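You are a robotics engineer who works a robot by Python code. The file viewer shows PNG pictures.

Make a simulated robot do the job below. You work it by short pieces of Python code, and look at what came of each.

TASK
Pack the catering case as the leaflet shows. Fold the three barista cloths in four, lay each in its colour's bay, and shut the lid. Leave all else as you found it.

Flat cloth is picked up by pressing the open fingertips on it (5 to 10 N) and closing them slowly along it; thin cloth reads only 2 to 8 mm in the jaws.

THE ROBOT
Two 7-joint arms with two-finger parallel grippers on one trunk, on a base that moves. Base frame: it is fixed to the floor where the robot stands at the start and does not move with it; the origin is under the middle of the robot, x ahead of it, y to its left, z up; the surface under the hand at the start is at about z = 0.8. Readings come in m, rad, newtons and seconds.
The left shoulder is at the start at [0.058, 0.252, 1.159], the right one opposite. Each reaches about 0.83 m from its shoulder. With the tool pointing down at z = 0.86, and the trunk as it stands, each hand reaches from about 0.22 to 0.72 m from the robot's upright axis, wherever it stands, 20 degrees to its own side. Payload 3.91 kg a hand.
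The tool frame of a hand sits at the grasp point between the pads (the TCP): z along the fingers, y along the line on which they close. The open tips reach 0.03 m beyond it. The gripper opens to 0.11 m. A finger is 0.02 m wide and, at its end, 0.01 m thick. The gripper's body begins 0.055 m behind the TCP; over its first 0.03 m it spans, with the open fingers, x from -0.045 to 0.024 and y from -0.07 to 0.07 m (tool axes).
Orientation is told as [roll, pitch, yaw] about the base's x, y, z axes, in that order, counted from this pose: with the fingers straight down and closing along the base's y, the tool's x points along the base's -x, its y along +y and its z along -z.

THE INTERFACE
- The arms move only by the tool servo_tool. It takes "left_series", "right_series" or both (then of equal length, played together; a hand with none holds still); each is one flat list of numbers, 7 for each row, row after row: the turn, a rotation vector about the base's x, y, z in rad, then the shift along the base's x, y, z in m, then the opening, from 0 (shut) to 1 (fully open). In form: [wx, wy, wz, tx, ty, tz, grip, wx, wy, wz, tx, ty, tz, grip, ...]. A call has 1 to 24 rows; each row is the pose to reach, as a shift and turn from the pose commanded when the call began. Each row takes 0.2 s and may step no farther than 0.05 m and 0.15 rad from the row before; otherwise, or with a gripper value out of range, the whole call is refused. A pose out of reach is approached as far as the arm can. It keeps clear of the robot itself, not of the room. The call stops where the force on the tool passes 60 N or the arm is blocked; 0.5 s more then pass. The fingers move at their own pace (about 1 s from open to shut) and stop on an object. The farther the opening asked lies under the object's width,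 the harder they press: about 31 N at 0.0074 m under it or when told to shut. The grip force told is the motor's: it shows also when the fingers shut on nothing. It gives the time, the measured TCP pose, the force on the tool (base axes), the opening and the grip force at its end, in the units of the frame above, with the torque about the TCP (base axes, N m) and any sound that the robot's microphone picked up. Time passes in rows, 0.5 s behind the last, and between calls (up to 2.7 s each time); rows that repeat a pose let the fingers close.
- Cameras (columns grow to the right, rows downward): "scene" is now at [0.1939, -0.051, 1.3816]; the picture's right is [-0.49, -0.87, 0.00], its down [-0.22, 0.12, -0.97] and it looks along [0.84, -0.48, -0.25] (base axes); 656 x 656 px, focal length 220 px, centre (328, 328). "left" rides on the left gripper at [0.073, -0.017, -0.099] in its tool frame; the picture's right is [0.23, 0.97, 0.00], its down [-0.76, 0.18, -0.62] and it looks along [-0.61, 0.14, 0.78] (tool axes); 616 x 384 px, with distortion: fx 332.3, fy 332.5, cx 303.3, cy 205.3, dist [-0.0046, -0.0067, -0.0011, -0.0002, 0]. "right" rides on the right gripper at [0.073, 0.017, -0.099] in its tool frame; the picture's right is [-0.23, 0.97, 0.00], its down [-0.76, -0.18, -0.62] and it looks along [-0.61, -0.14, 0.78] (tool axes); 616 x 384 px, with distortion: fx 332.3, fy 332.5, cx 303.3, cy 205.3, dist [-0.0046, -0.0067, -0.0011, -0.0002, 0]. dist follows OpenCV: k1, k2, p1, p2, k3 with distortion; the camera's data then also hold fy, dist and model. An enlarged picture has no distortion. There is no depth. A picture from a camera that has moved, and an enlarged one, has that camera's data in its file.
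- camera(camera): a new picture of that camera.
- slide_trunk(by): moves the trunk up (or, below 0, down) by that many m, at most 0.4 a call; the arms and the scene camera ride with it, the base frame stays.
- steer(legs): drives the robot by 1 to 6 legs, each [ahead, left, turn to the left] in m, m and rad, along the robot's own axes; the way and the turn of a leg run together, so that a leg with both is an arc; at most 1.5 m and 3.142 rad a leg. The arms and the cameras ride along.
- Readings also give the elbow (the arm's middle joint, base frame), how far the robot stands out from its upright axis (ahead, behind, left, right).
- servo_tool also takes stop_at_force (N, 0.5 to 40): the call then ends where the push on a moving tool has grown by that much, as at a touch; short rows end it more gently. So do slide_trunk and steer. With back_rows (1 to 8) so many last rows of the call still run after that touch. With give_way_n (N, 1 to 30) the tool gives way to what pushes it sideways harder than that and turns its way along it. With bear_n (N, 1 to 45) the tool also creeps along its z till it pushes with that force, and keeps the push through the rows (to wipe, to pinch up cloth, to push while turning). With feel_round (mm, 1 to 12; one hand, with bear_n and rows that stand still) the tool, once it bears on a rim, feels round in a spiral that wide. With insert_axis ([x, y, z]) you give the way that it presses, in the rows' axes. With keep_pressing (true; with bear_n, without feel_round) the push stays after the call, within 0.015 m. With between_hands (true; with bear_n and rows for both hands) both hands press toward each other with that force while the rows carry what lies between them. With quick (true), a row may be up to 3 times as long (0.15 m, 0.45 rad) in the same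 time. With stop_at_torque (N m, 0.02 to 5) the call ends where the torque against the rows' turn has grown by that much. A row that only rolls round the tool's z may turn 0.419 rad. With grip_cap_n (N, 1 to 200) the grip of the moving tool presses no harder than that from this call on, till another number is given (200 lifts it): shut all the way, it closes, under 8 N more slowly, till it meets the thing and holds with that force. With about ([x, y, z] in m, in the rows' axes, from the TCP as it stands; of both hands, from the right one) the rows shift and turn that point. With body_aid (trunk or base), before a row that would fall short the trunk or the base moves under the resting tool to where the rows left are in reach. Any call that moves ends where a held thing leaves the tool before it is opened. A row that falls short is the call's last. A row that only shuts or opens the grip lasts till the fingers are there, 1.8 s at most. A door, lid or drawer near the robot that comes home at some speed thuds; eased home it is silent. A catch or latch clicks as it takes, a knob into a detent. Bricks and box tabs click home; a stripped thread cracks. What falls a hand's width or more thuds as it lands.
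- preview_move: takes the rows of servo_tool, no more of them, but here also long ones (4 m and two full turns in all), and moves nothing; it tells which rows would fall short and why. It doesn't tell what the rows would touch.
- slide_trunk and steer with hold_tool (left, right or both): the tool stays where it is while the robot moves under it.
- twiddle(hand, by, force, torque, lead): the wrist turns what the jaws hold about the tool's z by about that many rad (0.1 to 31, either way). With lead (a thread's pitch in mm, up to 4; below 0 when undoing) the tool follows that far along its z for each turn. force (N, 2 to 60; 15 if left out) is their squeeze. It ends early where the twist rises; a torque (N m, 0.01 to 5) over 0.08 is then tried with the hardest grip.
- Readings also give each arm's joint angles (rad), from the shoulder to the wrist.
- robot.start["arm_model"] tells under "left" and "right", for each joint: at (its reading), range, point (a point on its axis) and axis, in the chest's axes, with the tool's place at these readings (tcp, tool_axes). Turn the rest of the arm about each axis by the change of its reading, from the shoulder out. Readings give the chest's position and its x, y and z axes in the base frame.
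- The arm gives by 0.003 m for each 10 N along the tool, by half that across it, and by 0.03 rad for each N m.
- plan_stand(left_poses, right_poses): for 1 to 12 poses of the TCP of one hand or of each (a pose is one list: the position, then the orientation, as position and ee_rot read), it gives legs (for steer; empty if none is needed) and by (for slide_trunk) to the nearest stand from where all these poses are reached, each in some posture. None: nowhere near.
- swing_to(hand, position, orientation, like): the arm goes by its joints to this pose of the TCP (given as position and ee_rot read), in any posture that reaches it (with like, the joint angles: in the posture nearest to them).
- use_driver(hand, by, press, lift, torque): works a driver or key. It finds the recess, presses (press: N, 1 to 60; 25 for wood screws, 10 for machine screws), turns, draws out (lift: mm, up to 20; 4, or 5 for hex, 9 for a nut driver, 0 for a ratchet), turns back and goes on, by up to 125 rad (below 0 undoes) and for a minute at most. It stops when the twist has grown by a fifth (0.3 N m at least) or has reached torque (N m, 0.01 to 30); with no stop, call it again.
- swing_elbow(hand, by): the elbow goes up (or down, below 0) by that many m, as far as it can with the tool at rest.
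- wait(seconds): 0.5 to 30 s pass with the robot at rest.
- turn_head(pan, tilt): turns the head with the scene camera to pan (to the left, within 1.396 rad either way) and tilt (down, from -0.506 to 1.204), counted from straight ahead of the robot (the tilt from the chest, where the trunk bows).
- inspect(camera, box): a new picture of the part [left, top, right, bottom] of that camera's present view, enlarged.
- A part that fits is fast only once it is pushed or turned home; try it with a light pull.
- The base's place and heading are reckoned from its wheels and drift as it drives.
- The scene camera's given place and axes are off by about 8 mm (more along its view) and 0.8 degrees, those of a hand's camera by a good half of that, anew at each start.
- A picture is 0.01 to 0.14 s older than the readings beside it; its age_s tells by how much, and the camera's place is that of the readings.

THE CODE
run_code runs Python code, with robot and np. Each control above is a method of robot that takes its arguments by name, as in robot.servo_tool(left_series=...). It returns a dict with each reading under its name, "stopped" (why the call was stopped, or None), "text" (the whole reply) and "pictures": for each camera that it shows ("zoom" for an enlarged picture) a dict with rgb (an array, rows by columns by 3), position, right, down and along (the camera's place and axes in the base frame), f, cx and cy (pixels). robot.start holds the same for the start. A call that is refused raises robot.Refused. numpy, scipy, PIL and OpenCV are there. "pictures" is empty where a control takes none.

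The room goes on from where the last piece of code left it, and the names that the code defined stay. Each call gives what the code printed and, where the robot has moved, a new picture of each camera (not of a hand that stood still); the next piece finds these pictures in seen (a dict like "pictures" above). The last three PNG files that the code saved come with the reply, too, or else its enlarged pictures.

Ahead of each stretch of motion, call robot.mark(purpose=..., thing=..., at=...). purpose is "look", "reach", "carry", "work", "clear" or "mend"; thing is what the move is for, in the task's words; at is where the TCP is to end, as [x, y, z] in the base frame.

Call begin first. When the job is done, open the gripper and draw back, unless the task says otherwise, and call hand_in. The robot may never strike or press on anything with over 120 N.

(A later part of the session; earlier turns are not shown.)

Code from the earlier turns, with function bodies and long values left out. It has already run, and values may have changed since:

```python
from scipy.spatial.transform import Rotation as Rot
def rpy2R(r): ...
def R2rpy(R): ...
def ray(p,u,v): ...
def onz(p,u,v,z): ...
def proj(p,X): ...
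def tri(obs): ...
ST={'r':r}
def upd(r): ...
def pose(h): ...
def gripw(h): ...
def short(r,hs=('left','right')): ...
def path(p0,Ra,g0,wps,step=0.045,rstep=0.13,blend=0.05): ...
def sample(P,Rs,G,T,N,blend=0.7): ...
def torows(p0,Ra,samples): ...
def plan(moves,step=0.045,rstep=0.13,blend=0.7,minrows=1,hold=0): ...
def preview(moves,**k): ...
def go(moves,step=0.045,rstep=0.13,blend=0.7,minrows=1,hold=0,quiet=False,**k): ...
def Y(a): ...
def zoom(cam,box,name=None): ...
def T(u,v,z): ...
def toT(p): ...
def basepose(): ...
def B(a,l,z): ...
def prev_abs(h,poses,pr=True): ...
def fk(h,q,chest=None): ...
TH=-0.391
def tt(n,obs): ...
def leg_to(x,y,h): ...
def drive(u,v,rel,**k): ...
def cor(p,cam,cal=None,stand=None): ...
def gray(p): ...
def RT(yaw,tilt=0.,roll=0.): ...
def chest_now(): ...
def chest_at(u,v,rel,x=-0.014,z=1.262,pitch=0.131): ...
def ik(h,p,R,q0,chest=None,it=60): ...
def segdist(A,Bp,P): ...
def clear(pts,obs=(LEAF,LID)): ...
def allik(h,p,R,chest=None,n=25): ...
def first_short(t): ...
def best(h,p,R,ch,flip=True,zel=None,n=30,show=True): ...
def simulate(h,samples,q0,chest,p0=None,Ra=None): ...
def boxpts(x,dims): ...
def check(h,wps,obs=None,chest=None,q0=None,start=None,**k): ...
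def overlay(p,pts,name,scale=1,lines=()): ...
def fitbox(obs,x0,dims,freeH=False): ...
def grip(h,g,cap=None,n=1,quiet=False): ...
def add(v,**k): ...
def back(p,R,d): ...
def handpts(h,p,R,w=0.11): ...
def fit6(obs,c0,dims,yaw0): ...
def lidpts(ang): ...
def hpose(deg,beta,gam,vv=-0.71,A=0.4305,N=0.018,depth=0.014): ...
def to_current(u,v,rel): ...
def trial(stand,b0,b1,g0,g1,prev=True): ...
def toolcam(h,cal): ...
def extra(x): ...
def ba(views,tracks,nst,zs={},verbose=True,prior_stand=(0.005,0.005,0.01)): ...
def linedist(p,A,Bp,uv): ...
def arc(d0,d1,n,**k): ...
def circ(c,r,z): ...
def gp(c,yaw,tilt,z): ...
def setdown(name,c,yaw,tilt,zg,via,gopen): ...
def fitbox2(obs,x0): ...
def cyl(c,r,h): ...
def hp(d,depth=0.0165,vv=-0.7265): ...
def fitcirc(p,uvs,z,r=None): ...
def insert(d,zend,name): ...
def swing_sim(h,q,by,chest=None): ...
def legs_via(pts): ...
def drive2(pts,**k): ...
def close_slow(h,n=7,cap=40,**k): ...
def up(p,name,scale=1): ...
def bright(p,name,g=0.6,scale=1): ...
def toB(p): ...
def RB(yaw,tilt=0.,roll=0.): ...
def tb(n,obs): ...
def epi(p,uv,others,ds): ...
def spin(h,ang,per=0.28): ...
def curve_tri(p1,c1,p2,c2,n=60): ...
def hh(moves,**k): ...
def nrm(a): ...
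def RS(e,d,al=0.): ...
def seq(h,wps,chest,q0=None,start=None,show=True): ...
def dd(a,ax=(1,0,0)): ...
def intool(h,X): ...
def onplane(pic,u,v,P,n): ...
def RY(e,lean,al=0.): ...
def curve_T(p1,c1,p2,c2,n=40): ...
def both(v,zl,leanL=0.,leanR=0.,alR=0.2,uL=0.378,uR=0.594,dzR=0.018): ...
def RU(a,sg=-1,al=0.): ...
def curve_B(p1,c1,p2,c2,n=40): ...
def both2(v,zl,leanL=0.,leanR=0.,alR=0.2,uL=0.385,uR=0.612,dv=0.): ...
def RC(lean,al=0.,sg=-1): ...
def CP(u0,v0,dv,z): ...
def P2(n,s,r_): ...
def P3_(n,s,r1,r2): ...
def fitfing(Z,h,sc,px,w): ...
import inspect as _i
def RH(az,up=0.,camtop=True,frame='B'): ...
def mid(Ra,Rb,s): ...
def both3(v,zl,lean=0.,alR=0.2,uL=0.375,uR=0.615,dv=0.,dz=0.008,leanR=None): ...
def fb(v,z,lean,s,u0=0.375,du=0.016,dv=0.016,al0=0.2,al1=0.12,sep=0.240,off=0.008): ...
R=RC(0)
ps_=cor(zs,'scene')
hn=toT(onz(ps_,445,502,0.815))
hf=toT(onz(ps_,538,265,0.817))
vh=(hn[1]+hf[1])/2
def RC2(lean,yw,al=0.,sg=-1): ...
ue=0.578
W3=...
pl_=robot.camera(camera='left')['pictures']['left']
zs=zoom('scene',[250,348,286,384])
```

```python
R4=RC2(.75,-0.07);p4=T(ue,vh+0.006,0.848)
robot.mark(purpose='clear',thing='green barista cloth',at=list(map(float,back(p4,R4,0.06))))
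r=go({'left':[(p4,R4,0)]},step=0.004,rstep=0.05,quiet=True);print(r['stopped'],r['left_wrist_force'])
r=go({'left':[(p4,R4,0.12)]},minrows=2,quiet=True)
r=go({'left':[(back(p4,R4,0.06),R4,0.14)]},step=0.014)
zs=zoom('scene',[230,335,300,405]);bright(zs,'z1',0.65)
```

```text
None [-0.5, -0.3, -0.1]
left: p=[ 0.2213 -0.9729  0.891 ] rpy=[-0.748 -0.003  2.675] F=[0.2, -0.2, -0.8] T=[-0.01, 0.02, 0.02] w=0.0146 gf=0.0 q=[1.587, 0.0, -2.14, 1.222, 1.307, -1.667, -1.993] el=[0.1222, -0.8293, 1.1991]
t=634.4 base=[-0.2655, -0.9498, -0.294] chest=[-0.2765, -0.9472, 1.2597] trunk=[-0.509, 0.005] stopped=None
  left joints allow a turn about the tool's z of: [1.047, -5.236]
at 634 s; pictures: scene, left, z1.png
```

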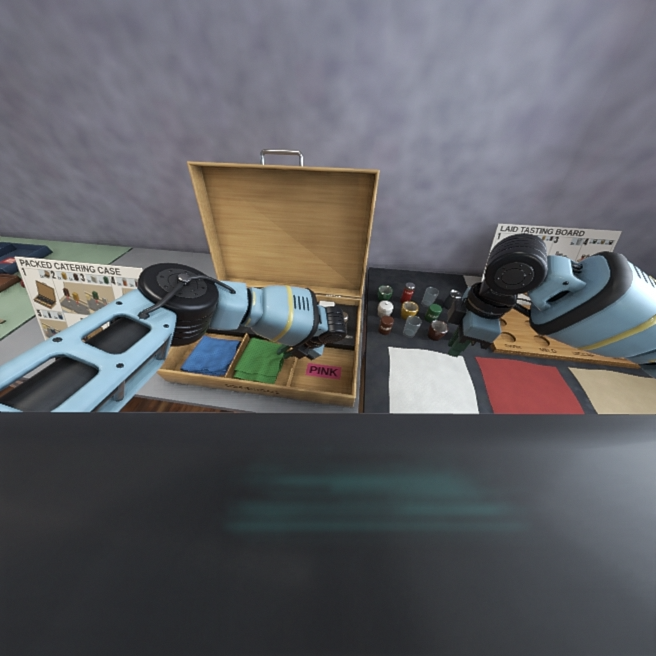

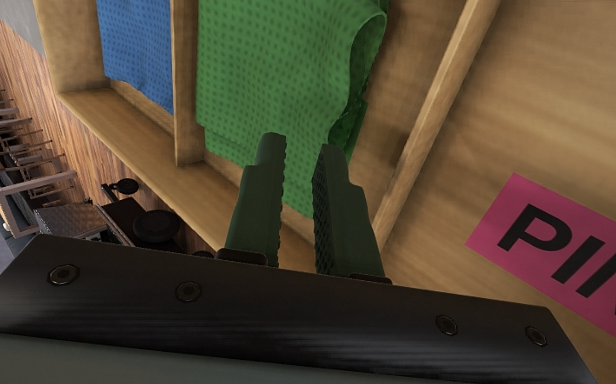

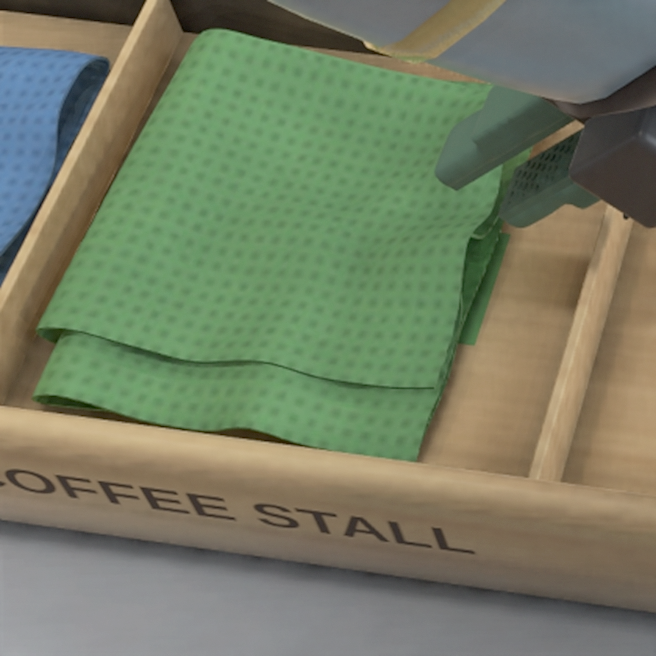

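```python
pc=cor(robot.camera(camera='scene')['pictures']['scene'],'scene')
o,th=basepose()
def moved(pic,o,th,o2,th2):
    Rz=Rot.from_euler('z',th2-th).as_matrix();q=dict(pic)
    q['position']=Rz@(np.array(pic['position'])-o)+o2
    for k_ in('right','down','along'): q[k_]=Rz@np.array(pic[k_])
    return q
pf=moved(pc,o,th,T(0.161,-1.6286,0),TH+0.891)
for n,uv,z_ in [('pink',(181,183),0.83),('pink L',(173,186),0.8),('pink R',(191,186),0.8),('brown nap',(198,194),0.8),('green table corner',(189,216),0.8),('yellow stand',(202,170),0.8),('dark blue',(240,181),0.82)]:
    print(n,toT(onz(pf,*uv,z_)))
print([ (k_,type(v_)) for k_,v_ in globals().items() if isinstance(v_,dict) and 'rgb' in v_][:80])
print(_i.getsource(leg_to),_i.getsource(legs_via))
```

```text
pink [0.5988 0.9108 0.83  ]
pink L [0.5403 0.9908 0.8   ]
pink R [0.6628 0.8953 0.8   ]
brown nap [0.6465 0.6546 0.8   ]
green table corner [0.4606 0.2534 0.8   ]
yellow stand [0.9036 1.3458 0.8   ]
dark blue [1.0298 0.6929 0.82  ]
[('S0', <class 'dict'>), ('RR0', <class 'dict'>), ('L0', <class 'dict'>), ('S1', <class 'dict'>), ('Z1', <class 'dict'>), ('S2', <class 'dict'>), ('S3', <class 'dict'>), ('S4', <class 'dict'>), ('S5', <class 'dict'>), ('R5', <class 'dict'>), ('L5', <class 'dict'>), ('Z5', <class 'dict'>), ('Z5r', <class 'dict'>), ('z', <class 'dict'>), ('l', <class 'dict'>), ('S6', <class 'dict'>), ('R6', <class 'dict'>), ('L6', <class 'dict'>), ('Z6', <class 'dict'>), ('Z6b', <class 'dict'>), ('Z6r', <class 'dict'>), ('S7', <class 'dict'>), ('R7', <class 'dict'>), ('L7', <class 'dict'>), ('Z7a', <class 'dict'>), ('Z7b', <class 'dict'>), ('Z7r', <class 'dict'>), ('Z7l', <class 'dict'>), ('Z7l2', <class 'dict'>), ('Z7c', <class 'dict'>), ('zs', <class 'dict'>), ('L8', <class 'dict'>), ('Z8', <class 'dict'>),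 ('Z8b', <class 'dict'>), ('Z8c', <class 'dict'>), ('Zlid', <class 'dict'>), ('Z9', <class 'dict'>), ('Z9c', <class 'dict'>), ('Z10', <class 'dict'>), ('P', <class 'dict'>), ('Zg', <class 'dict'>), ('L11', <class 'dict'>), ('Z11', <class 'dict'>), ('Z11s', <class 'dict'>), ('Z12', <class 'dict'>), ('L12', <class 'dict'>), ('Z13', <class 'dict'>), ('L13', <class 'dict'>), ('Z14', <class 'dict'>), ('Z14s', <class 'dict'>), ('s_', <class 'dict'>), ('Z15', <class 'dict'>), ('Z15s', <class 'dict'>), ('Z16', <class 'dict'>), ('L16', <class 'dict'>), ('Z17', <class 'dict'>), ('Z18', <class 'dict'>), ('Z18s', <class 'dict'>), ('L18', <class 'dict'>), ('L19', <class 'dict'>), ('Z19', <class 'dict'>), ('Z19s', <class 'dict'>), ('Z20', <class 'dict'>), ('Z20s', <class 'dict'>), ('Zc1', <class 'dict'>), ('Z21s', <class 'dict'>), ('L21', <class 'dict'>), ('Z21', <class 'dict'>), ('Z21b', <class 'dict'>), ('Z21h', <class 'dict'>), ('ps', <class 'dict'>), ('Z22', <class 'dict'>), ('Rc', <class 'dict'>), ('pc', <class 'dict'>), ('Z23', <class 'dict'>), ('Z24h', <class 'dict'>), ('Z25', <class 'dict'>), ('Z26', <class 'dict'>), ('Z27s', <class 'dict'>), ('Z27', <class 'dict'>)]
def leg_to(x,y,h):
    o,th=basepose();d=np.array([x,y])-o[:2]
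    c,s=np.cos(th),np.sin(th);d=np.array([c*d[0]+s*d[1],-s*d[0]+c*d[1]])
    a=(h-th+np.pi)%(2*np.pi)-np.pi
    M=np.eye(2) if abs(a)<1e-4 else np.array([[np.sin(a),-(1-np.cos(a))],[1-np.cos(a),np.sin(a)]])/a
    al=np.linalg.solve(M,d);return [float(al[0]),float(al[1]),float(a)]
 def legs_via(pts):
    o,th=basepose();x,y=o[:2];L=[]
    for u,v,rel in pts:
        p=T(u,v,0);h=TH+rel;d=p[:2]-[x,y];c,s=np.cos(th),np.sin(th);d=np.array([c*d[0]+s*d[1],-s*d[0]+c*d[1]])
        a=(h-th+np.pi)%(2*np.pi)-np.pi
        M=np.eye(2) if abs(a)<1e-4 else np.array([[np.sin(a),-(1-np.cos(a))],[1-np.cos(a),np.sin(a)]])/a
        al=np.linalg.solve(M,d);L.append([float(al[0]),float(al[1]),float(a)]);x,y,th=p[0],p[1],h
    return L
at 634 s; pictures: none, as the robot has not moved
```

```python
p,R=pose('left')
WL=[(p+[0,0,0.07],RC2(0.5,-0.07),0.2),(B(0.37,0.27,1.08),RB(-2.0),0.3)]
seq('left',WL,chest_now());t=preview({'left':WL})
if 'every row' in t:
    robot.mark(purpose='clear',thing='green barista cloth',at=list(map(float,WL[-1][0])))
    r=go({'left':WL})
    zg=zoom('scene',[170,300,340,420]);bright(zg,'z1',0.7)
    robot.mark(purpose='reach',thing='pink barista cloth',at=list(map(float,T(0.47,1.15,1.08))))
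    r=drive2([(0.10,-0.07,0.1),(0.12,0.85,0.1)])
```

```text
l [ 0.575 -0.815  0.961] err 0.000 mg 0.35 [ 1.73  0.19 -1.99  1.46  1.41 -1.61 -2.01] el [ 0.43 -0.66  1.25] wr [ 0.57 -0.91  1.13]
   l [ 0.459 -0.675  1.08 ] err 0.000 mg 0.38 [ 1.92  1.05 -1.77  2.13  1.64 -1.5  -0.93] el [ 0.26 -0.44  1.29] wr [ 0.46 -0.67  1.27]
13 rows: every row is in reach
left: p=[ 0.1655 -0.7986  1.0795] rpy=[-0.002  0.005 -2.289] F=[0.0, -0.4, 0.3] T=[-0.03, 0.0, 0.01] w=0.0325 gf=0.0 q=[1.925, 1.047, -1.773, 2.14, 1.644, -1.503, -0.918] el=[0.075, -0.5055, 1.2917]
t=637.8 base=[-0.2655, -0.9498, -0.294] chest=[-0.277, -0.9467, 1.26] trunk=[-0.509, 0.005] stopped=None
  left joints allow a turn about the tool's z of: [2.094, -3.84]
left: p=[0.8115 0.9248 1.0799] rpy=[-0.001  0.005 -2.253] F=[-0.7, 0.1, -0.4] T=[0.05, 0.01, 0.03] w=0.0325 gf=0.0 q=[1.923, 1.045, -1.773, 2.14, 1.644, -1.501, -0.918] el=[0.7095, 1.217, 1.2914]
right: p=[0.6858 0.3902 1.0516] rpy=[-0.004  0.005  0.955] F=[0.2, 0.8, -0.3] T=[0.02, 0.02, -0.01] w=0.0161 gf=0.1 q=[1.215, 0.984, -1.009, 2.089, 1.393, -1.822, -0.206] el=[0.4454, 0.2099, 1.1704]
t=653.8 base=[0.3873, 0.7555, -0.257] chest=[0.375, 0.7602, 1.2581] trunk=[-0.51, 0.005] stopped=None
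dt 16.0 base uv [0.0701 0.8461 0.    ] rel 0.134
at 654 s; pictures: scene, right, left, z1.png
```

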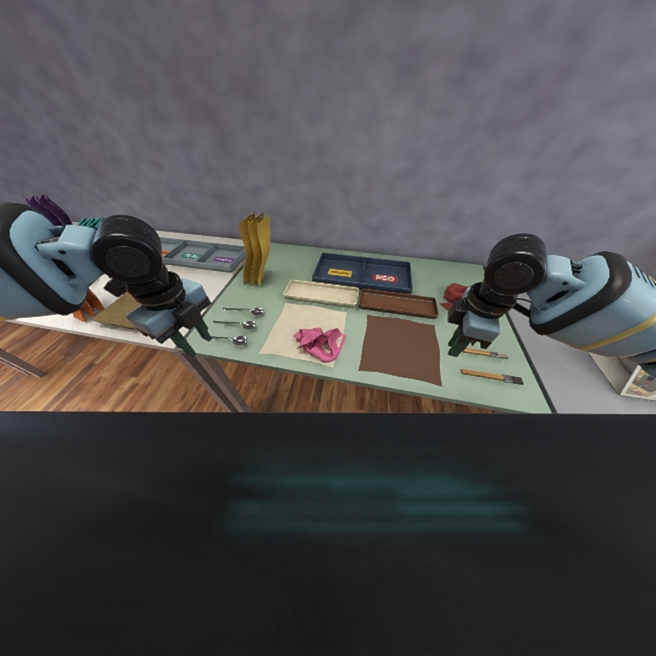

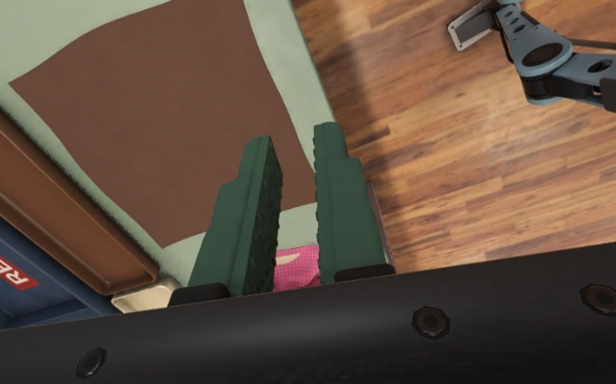

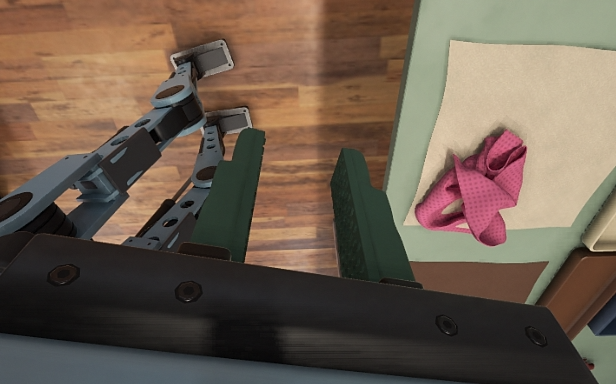

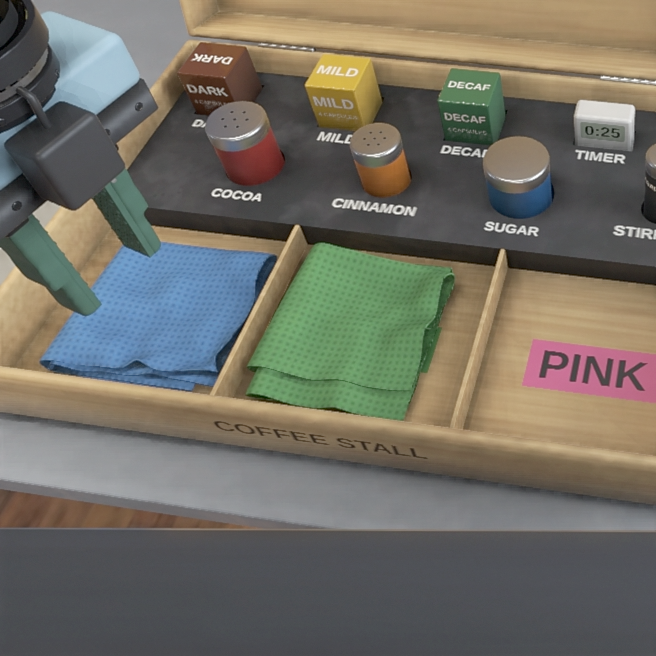

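```python
Zp=zoom('scene',[286,312,356,382]);bright(Zp,'z1',0.8)
Zpl=zoom('left',[370,115,570,255]);bright(Zpl,'z2',0.75,2)
Zt=zoom('scene',[190,190,550,550]);bright(Zt,'z3',0.8,1.5)
```

```text
at 654 s; pictures: z1.png, z2.png, z3.png
```

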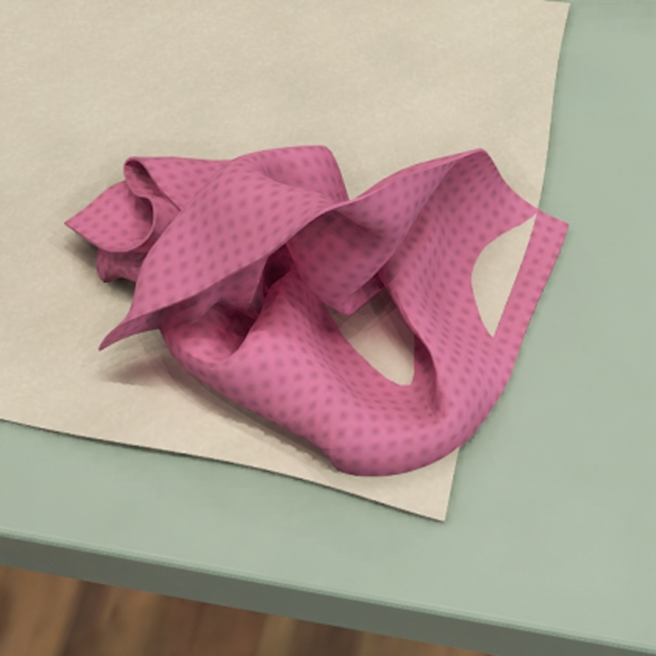

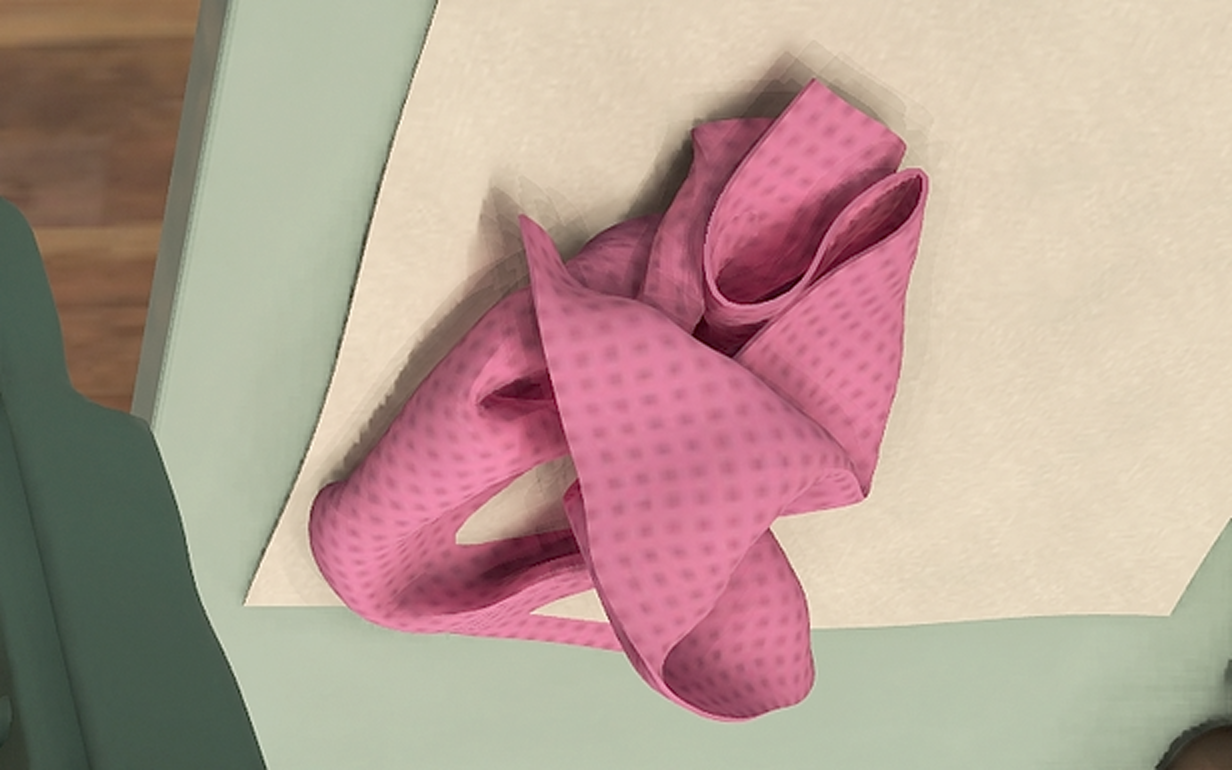

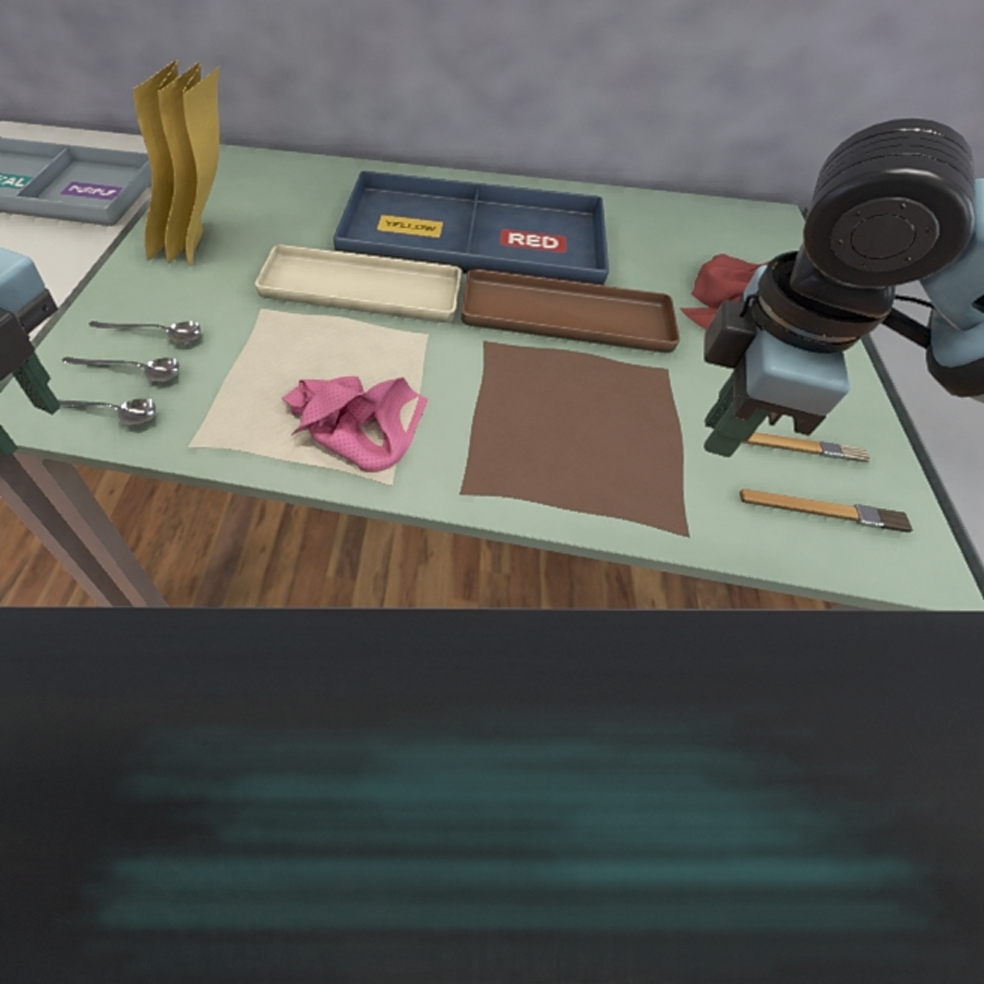

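```python
S_=cor(Zp,'scene');L_=cor(Zpl,'left');Tt=cor(Zt,'scene')
XA=tt('A',[(S_,100,349),(L_,520/2,214/2)])
XB=tt('B',[(S_,65,224),(L_,815/2,80/2)])
tt('napkin corner',[(S_,445,520),(L_,245/2,604/2)]);tt('napkin corner2',[(S_,570,3),(L_,1171/2,614/2)])
print('edge A1');EA1=curve_T(S_,[(120,325),(165,305),(220,280),(270,250),(330,207)],L_,np.array([(520,214),(533,300),(552,390),(575,480),(592,570),(625,650)])/2)
print('edge A2');EA2=curve_T(S_,[(125,318),(135,290),(150,252),(185,205),(230,163)],L_,np.array([(520,214),(545,232),(570,272),(590,290),(650,305),(720,348),(790,400),(850,455)])/2)
print('edge B1');EB1=curve_T(S_,[(85,238),(110,251),(140,245),(153,215)],L_,np.array([(815,80),(770,130),(720,190),(705,250),(720,295),(770,300),(815,265)])/2)
print('edge B2');EB2=curve_T(S_,[(85,208),(105,190),(122,180)],L_,np.array([(815,80),(860,110),(905,145)])/2)
for n,uv in [('edge',(30,450)),('edge',(300,497)),('edge',(600,553)),('edge',(880,603)),('tray1',(262,298)),('tray2',(675,351)),('spoon',(158,412)),('spoon3',(202,332)),('brush',(740,497)),('brush2',(750,440)),('brown nap',(460,493)),('brown nap',(689,536))]:
    print(n,toT(onz(Tt,uv[0]/1.5,uv[1]/1.5,0.8)))
```

```text
A [0.5789 1.0224 0.8161] [array([ 0.2, -0.5]), array([-0.4, -0.2])]
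B [0.637  1.0501 0.8131] [array([ 0.3, -1. ]), array([-1. , -0.3])]
napkin corner [0.5372 0.8906 0.7975] [array([ 0.6, -1.6]), array([-1. , -0.5])]
napkin corner2 [0.8005 0.8681 0.7966] [array([-0.1,  0.7]), array([0.7, 0.2])]
edge A1
[120 325] [266. 146.] [0.5773 1.0129 0.8343] 0.2
[165 305] [275. 188.] [0.5812 0.9967 0.8439] 0.6
[220 280] [287. 236.] [0.5868 0.9774 0.8547] 0.2
[270 250] [298. 289.] [0.5899 0.9596 0.8708] 0.4
[330 207] [312. 325.] [0.6017 0.9412 0.8777] 24.3
edge A2
[125 318] [282. 131.] [0.5874 1.0143 0.8249] 0.6
[135 290] [302. 147.] [0.5937 1.0112 0.8338] 0.4
[150 252] [336. 159.] [0.6067 1.0079 0.8403] 0.0
[185 205] [377. 187.] [0.6236 0.9979 0.8486] 0.0
[230 163] [414. 218.] [0.641  0.9842 0.8544] 0.3
edge B1
[ 85 238] [379.  72.] [0.6255 1.0388 0.8199] 0.0
[110 251] [362.  93.] [0.6213 1.0283 0.819 ] 0.0
[140 245] [399.  49.] [0.656  1.028  0.7798] 0.0
[153 215] [379. 149.] [0.625  1.011  0.8388] 0.2
edge B2
[ 85 208] [422.  50.] [0.6457 1.0445 0.8126] 0.2
[105 190] [440.  63.] [0.6545 1.0385 0.8141] 0.0
[122 180] [451.  71.] [0.6613 1.0334 0.813 ] 0.0
edge [0.5221 1.345  0.8   ]
edge [0.5039 0.9964 0.8   ]
edge [0.4815 0.6527 0.8   ]
edge [0.4655 0.3678 0.8   ]
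tray1 [0.8414 1.1333 0.8   ]
tray2 [0.8138 0.5123 0.8   ]
spoon [0.602  1.2095 0.8   ]
spoon3 [0.755  1.2014 0.8   ]
brush [0.5765 0.4809 0.8   ]
brush2 [0.6644 0.4469 0.8   ]
brown nap [0.5357 0.8096 0.8   ]
brown nap [0.5163 0.5509 0.8   ]
at 654 s; pictures: none, as the robot has not moved
```

```python
def RZX(zt,xt):
    z_=nrm(T(*zt));x_=T(*xt);x_=nrm(x_-(x_@z_)*z_);return np.array([x_,np.cross(z_,x_),z_]).T
az,pt=-0.33,0.52
zt=(np.cos(az)*np.cos(pt),np.sin(az)*np.cos(pt),-np.sin(pt))
RA=RZX(zt,(-0.15,0.86,-0.33))
print('x',toT(RA[:,0]),'y',toT(RA[:,1]),'z',toT(RA[:,2]))
Q=T(0.5825,0.992,0.847)
pin=Q-RA@np.array([0,-0.011,0.010]);ppre=pin-0.055*RA[:,2]
print(toT(pin),toT(ppre))
for pp in(ppre,pin,pin+0.025*RA[:,0]):
    a,ra=handpts('left',pp,RA,0.033);i=np.argsort(a[:,2]-ra)[:3];print([(np.round(toT(a[j]),3),round(a[j,2]-ra[j],3)) for j in i])
pl,Rl=pose('left')
WL=[(ppre+[0,0,0.05]-0.02*RA[:,2],mid(Rl,RA,0.8),0.3),(ppre,RA,0.3)]
seq('left',WL+[(pin,RA,0.3)],chest_now());preview({'left':WL})
print(ST['r']['text'])
for uv in [(190,356),(215,385),(250,412)]: print([toT(onz(cor(seen['scene'],'scene'),*uv,z_)) for z_ in(0.77,0.5,0.2)])
```

```text
x [ 0.0165  0.8816 -0.4717] y [0.5707 0.3791 0.7284] z [ 0.821  -0.2812 -0.4969]
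[0.5806 0.999  0.86  ] [0.5354 1.0144 0.8873]
[(array([0.539, 1.   , 0.861]), np.float64(0.849)), (array([0.523, 1.006, 0.871]), np.float64(0.859)), (array([0.438, 1.109, 0.89 ]), np.float64(0.86))]
[(array([0.584, 0.985, 0.834]), np.float64(0.822)), (array([0.568, 0.99 , 0.844]), np.float64(0.832)), (array([0.483, 1.093, 0.863]), np.float64(0.833))]
[(array([0.585, 1.007, 0.822]), np.float64(0.81)), (array([0.568, 1.012, 0.832]), np.float64(0.82)), (array([0.483, 1.115, 0.851]), np.float64(0.821))]
   l [0.519 1.02  0.947] err 0.000 mg 0.35 [ 1.32  0.77 -1.69  2.02  0.35 -0.86  0.12] el [0.25 1.34 1.15] wr [0.39 1.07 1.07]
   l [0.535 1.014 0.887] err 0.000 mg 0.52 [ 1.02  0.7  -1.57  1.85 -0.17 -0.75  0.4 ] el [0.23 1.32 1.08] wr [0.38 1.07 0.98]
   l [0.581 0.999 0.86 ] err 0.000 mg 0.74 [ 1.03  0.57 -1.56  1.61 -0.17 -0.64  0.42] el [0.25 1.28 1.07] wr [0.42 1.05 0.95]
10 rows: every row is in reach
time: 653.8
left_position: [0.8115, 0.9248, 1.0799]
left_ee_rot: [-0.001, 0.005, -2.253]
left_wrist_force: [-0.7, 0.1, -0.4]
left_ft_torque: [0.05, 0.01, 0.03]
left_grip_width: 0.0325
left_grip_force: 0.0
left_joint angles: [1.923, 1.045, -1.773, 2.14, 1.644, -1.501, -0.918]
left_elbow: [0.7095, 1.217, 1.2914]
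right_position: [0.6858, 0.3902, 1.0516]
right_ee_rot: [-0.004, 0.005, 0.955]
right_wrist_force: [0.2, 0.8, -0.3]
right_ft_torque: [0.02, 0.02, -0.01]
right_grip_width: 0.0161
right_grip_force: 0.1
right_joint angles: [1.215, 0.984, -1.009, 2.089, 1.393, -1.822, -0.206]
right_elbow: [0.4454, 0.2099, 1.1704]
trunk travel left (down, up): [-0.51, 0.005]
robot x, y, heading: [0.3873, 0.7555, -0.257]
stands out: [0.441, 0.28, 0.595, 0.591]
chest position: [0.375, 0.7602, 1.2581]
chest axes: [[0.9574, -0.2511, -0.1425], [0.2537, 0.9673, -0.0003], [0.1379, -0.0359, 0.9898]]
head pan, tilt: [0.002, 0.85]
[array([0.5285, 1.4039, 0.77  ]), array([0.6812, 1.6279, 0.5   ]), array([0.8508, 1.8768, 0.2   ])]
[array([0.4352, 1.2631, 0.77  ]), array([0.5494, 1.4291, 0.5   ]), array([0.6764, 1.6137, 0.2   ])]
[array([0.3675, 1.1193, 0.77  ]), array([0.454 , 1.2263, 0.5   ]), array([0.5501, 1.3451, 0.2   ])]
at 654 s; pictures: scene
```

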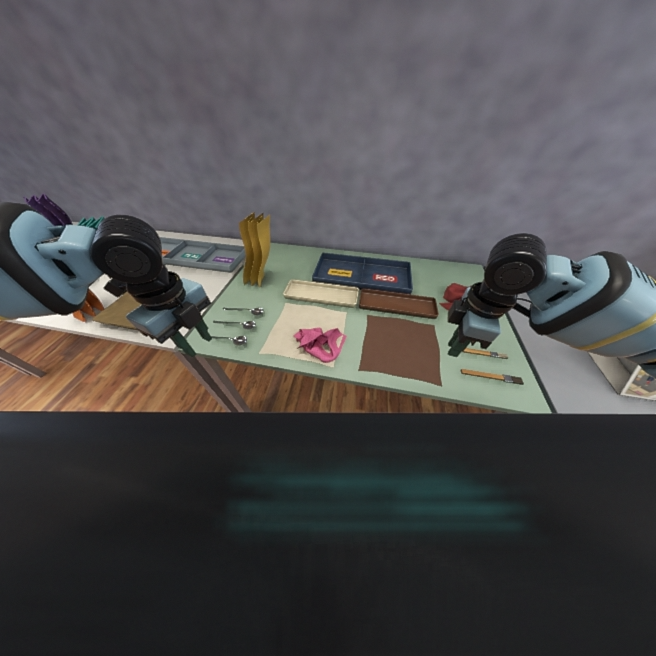

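```python
robot.mark(purpose='reach',thing='pink barista cloth',at=list(map(float,ppre)))
r=go({'left':WL})
Zs=zoom('scene',[276,312,346,382]);bright(Zs,'z1',0.8)
Zl=zoom('left',[170,20,450,230]);bright(Zl,'z2',0.75,2)
```

```text
left: p=[0.8824 0.7338 0.8871] rpy=[ 0.972 -0.492 -1.985] F=[-0.4, 0.4, 1.2] T=[0.01, 0.0, 0.03] w=0.0325 gf=0.0 q=[1.016, 0.703, -1.564, 1.841, -0.162, -0.738, 0.396] el=[0.7103, 1.1315, 1.0785]
t=656.2 base=[0.3872, 0.7554, -0.257] chest=[0.3748, 0.7597, 1.2579] trunk=[-0.51, 0.005] stopped=None
  left joints allow a turn about the tool's z of: [4.363, -4.014]
at 656 s; pictures: scene, left, z1.png, z2.png
```

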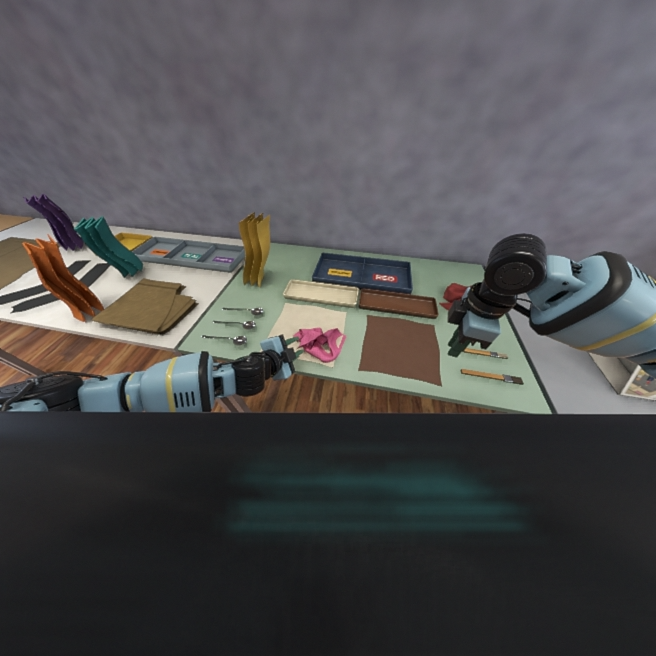

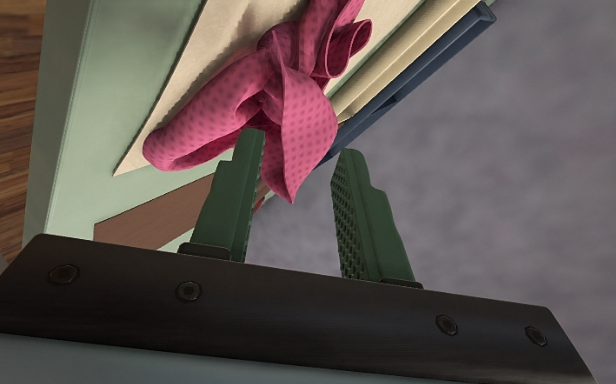

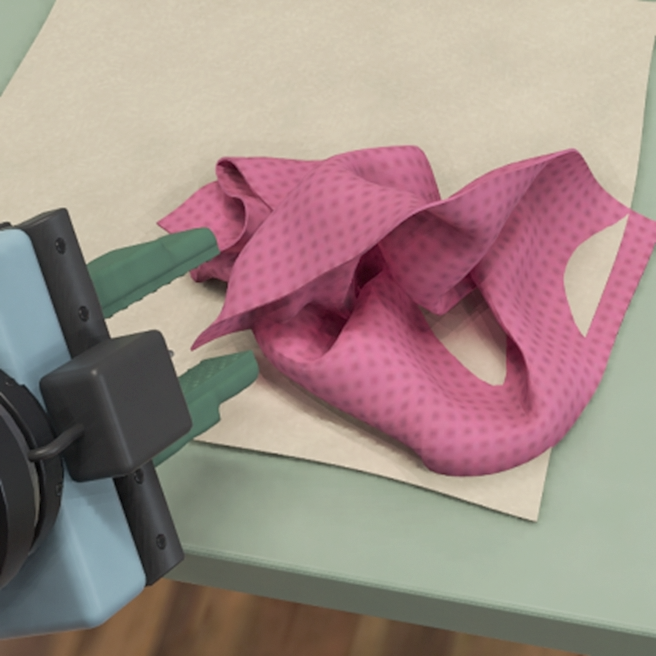

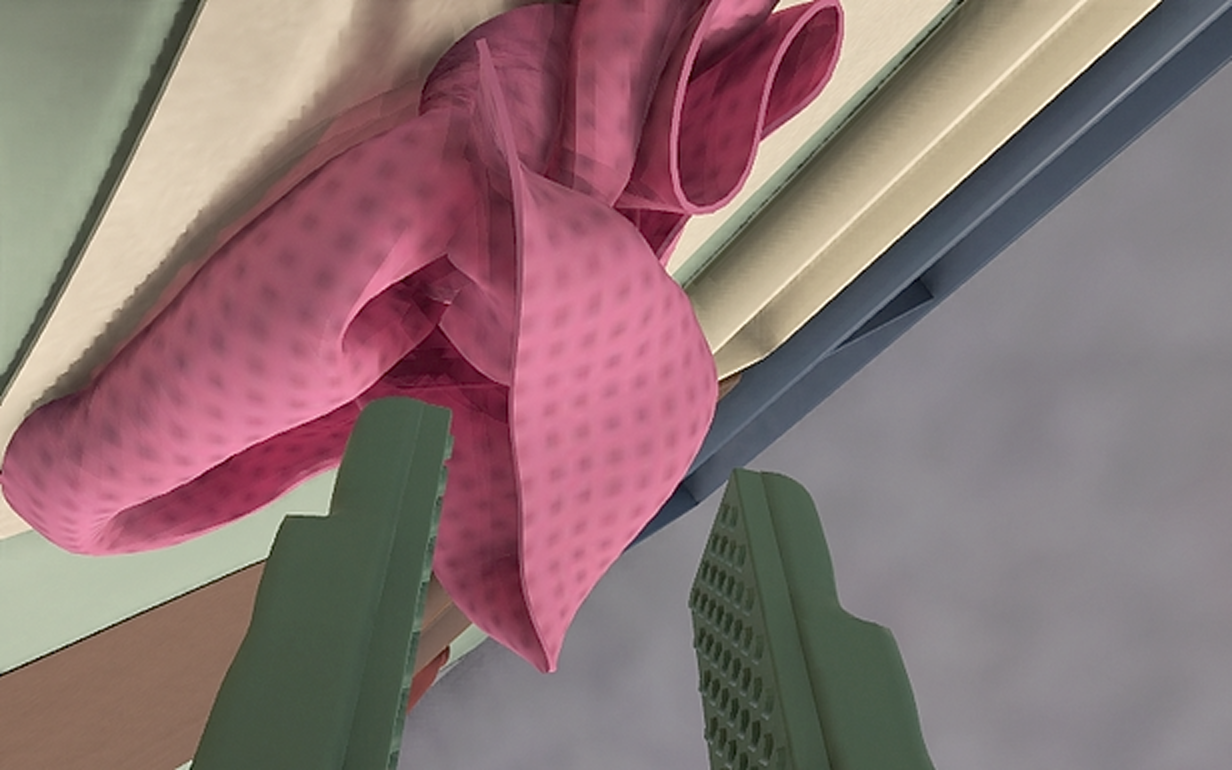

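```python
L2=cor(Zl,'left');S2_=cor(Zs,'scene')
XA=tt('A',[(L_,520/2,214/2),(L2,482/2,40/2),(S2_,192,349)]);print(np.round(intool('left',XA),4))
cA=np.array([(482,40),(497,110),(515,170),(520,270),(512,400),(520,500),(525,600),(548,670)])/2
E=curve_T(L_,np.array([(526,255),(533,300),(543,345),(552,390),(575,480)])/2,L2,cA)
for X in E: print(np.round(intool('left',X),4))
E=curve_T(S2_,[(212,325),(240,312),(280,297),(320,277),(362,250)],L2,cA)
for X in E: print(np.round(intool('left',X),4))
print('A2')
E=curve_T(L_,np.array([(570,272),(590,290),(650,305),(720,348)])/2,L2,np.array([(520,165),(570,190),(630,220),(680,290),(718,380)])/2)
for X in E: print(np.round(intool('left',X),4))
X=tt('roll pit',[(L_,480/2,405/2),(L2,343/2,345/2),(S2_,320,362)]);print(np.round(intool('left',X),4))
```

```text
A [0.5784 1.0237 0.8192] [array([1.6, 0.9]), array([-11.2,  -0.5]), array([-4. , -4.9])]
[ 0.0408 -0.0218  0.0658]
[263. 128.] [254.  75.] [0.5737 1.0229 0.8346] 0.0
[266. 150.] [259. 119.] [0.574  1.0161 0.8422] 0.1
[272. 172.] [259. 156.] [0.5761 1.0077 0.8473] 0.1
[276. 195.] [257. 188.] [0.5784 0.9988 0.8518] 0.5
[288. 240.] [260. 249.] [0.5828 0.9824 0.8633] 0.0
[ 0.0328 -0.0136  0.0545]
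[ 0.0232 -0.0105  0.0529]
[ 0.0134 -0.0087  0.0545]
[ 0.0035 -0.0075  0.0567]
[-0.0163 -0.0028  0.0593]
[212 325] [241.  20.] [0.5913 1.0182 0.8148] 0.8
[240 312] [241.  20.] [0.6033 1.0109 0.8083] 1.2
[280 297] [241.  20.] [0.6201 1.0002 0.7987] 5.8
[320 277] [241.  20.] [0.6391 0.9889 0.7886] 4.6
[362 250] [244.  34.] [0.6579 0.9755 0.7835] 0.0
[ 0.0384 -0.0198  0.0801]
[ 0.0353 -0.0203  0.0952]
[ 0.0307 -0.0218  0.1168]
[ 0.0259 -0.0225  0.1407]
[ 0.0169 -0.0205  0.1625]
A2
[285. 136.] [293.  99.] [0.5796 1.0238 0.8437] 0.0
[295. 145.] [332. 133.] [0.5778 1.0276 0.857 ] 0.0
[325. 152.] [279.  92.] [0.6075 1.0041 0.8287] 0.0
[360. 174.] [337. 141.] [0.6127 1.0069 0.8509] 0.1
[ 0.0294 -0.0033  0.0546]
[0.0264 0.0068 0.0454]
[ 0.0197 -0.0056  0.0905]
[0.0118 0.0145 0.0829]
roll pit [0.5758 0.9757 0.8268] [array([-0.2,  2.3]), array([-12. ,  -3.2]), array([-4.3, -9.1])]
[-0.0051 -0.0359  0.0736]
at 656 s; pictures: none, as the robot has not moved
```

```python
p,R=pose('left')
p1=p+R@np.array([0.008,-0.002,0.022]);p2=p+R@np.array([0.011,-0.002,0.050])
robot.mark(purpose='reach',thing='pink barista cloth',at=list(map(float,p2)))
r=go({'left':[(p1,R,0.3),(p2,R,0.3)]},step=0.01)
Zs=zoom('scene',[280,322,330,372]);bright(Zs,'z1',0.8)
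Zl=zoom('left',[170,20,450,230]);bright(Zl,'z2',0.75,2)
```

```text
left: p=[0.9177 0.7145 0.8559] rpy=[ 0.973 -0.491 -1.983] F=[0.9, 0.2, -0.1] T=[0.02, -0.02, -0.01] w=0.0325 gf=0.1 q=[1.002, 0.593, -1.543, 1.613, -0.185, -0.62, 0.408] el=[0.7132, 1.0994, 1.0655]
t=657.8 base=[0.3872, 0.7554, -0.257] chest=[0.3748, 0.7597, 1.258] trunk=[-0.51, 0.005] stopped=None
  left joints allow a turn about the tool's z of: [4.363, -3.665]
at 658 s; pictures: scene, left, z1.png, z2.png
```

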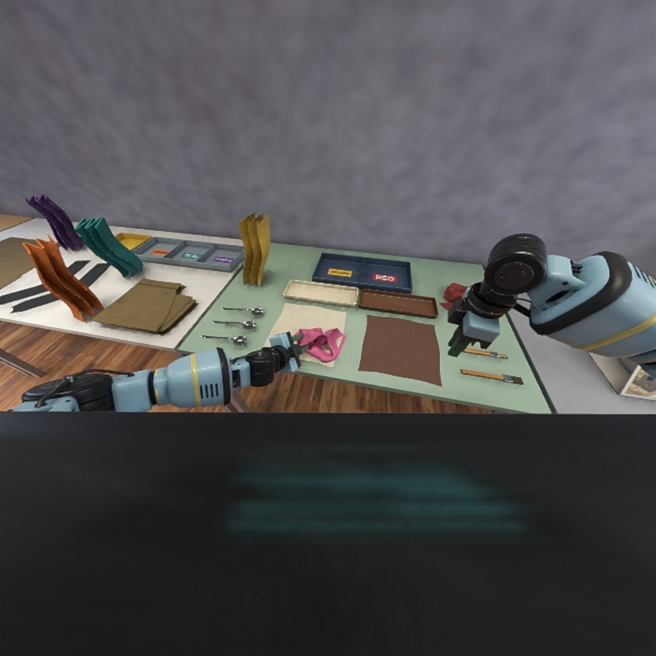

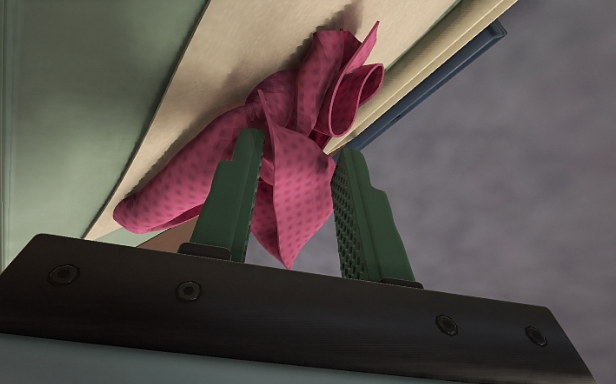

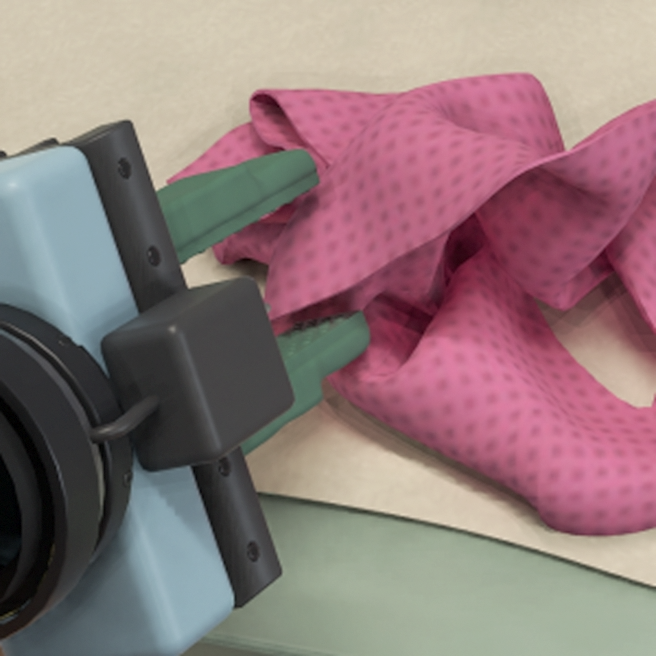

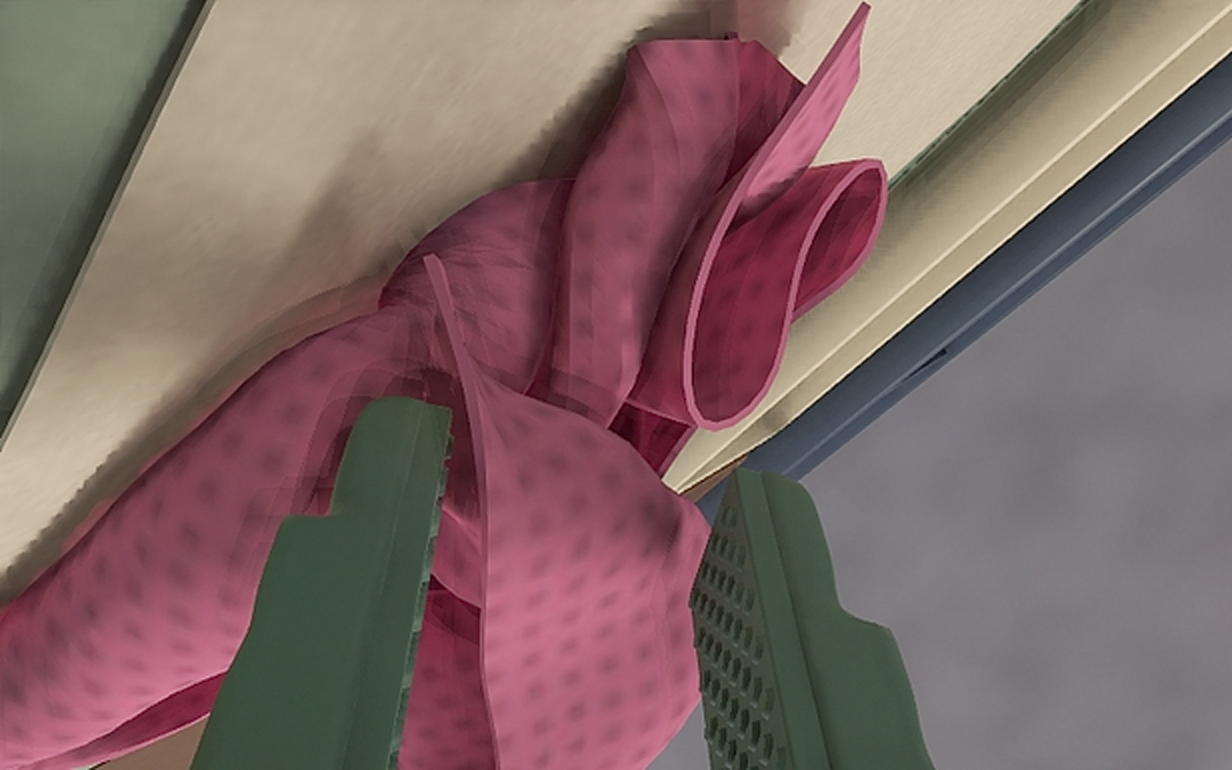

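```python
L3=cor(Zl,'left');S3_=cor(Zs,'scene')
X=tt('A',[(L2,482/2,40/2),(L3,431/2,257/2)]);print(np.round(intool('left',X),4))
c3=np.array([(431,257),(450,330),(472,390),(483,480),(483,600),(487,680),(495,765)])/2
E=curve_T(S3_,[(275,316),(310,303),(345,286),(390,263),(445,232)],L3,c3)
for X in E: print(np.round(intool('left',X),4))
p,R=pose('left');w=0.0165
for a in ([0.01,w,0.03],[-0.01,w,0.03],[0.01,-w,0.03],[-0.01,-w,0.03]):
    X=p+R@np.array(a);print(np.round(a,3),np.round(proj(S3_,X)),np.round(proj(L3,X)*2))
```

```text
A [0.5757 1.0265 0.8213] [array([-7.6, -2.4]), array([9.9, 2.8])]
[ 0.0306 -0.0194  0.0122]
[275 316] [229. 176.] [0.5896 1.0089 0.822 ] 0.2
[310 303] [226. 169.] [0.5986 1.002  0.8171] 0.0
[345 286] [228. 172.] [0.607  0.9945 0.8148] 0.1
[390 263] [230. 179.] [0.6178 0.9846 0.8127] 0.2
[445 232] [236. 194.] [0.6305 0.9719 0.8125] 0.2
[ 0.015  -0.0175  0.0282]
[ 0.0114 -0.0186  0.04  ]
[ 0.006  -0.0183  0.0502]
[-0.0016 -0.0174  0.0629]
[-0.0124 -0.0151  0.077 ]
[0.01  0.016 0.03 ] [253. 187.] [738. 447.]
[-0.01   0.016  0.03 ] [317. 173.] [691. 584.]
[ 0.01  -0.016  0.03 ] [293. 307.] [461. 388.]
[-0.01  -0.016  0.03 ] [357. 294.] [435. 534.]
at 658 s; pictures: none, as the robot has not moved
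```

```python
p,R=pose('left')
p1=p+R@np.array([0.008,-0.002,0.005]);p2=p1+R@np.array([0.002,-0.003,0.001])
robot.mark(purpose='reach',thing='pink barista cloth',at=list(map(float,p2)))
r=go({'left':[(p1,R,0.26),(p2,R,0.1)]},step=0.004,quiet=True);print(r['stopped'],r['left_wrist_force'])
r=grip('left',0,cap=40)
Zs=zoom('scene',[280,322,330,372]);bright(Zs,'z1',0.8)
Zl=zoom('left',[200,50,420,230]);bright(Zl,'z2',0.65,2)
```

```text
None [-0.7, 0.2, 0.4]
left: p=[0.9219 0.7181 0.8448] rpy=[ 0.972 -0.492 -1.982] F=[0.5, 0.4, 0.8] T=[-0.05, 0.0, 0.0] w=0.0021 gf=10.1 q=[0.983, 0.588, -1.532, 1.574, -0.208, -0.586, 0.419] el=[0.7087, 1.0952, 1.0611]
t=664.3 base=[0.3872, 0.7554, -0.257] chest=[0.3747, 0.7598, 1.258] trunk=[-0.51, 0.005] stopped=None
  left joints allow a turn about the tool's z of: [4.363, -3.665]
at 664 s; pictures: scene, left, z1.png, z2.png
```

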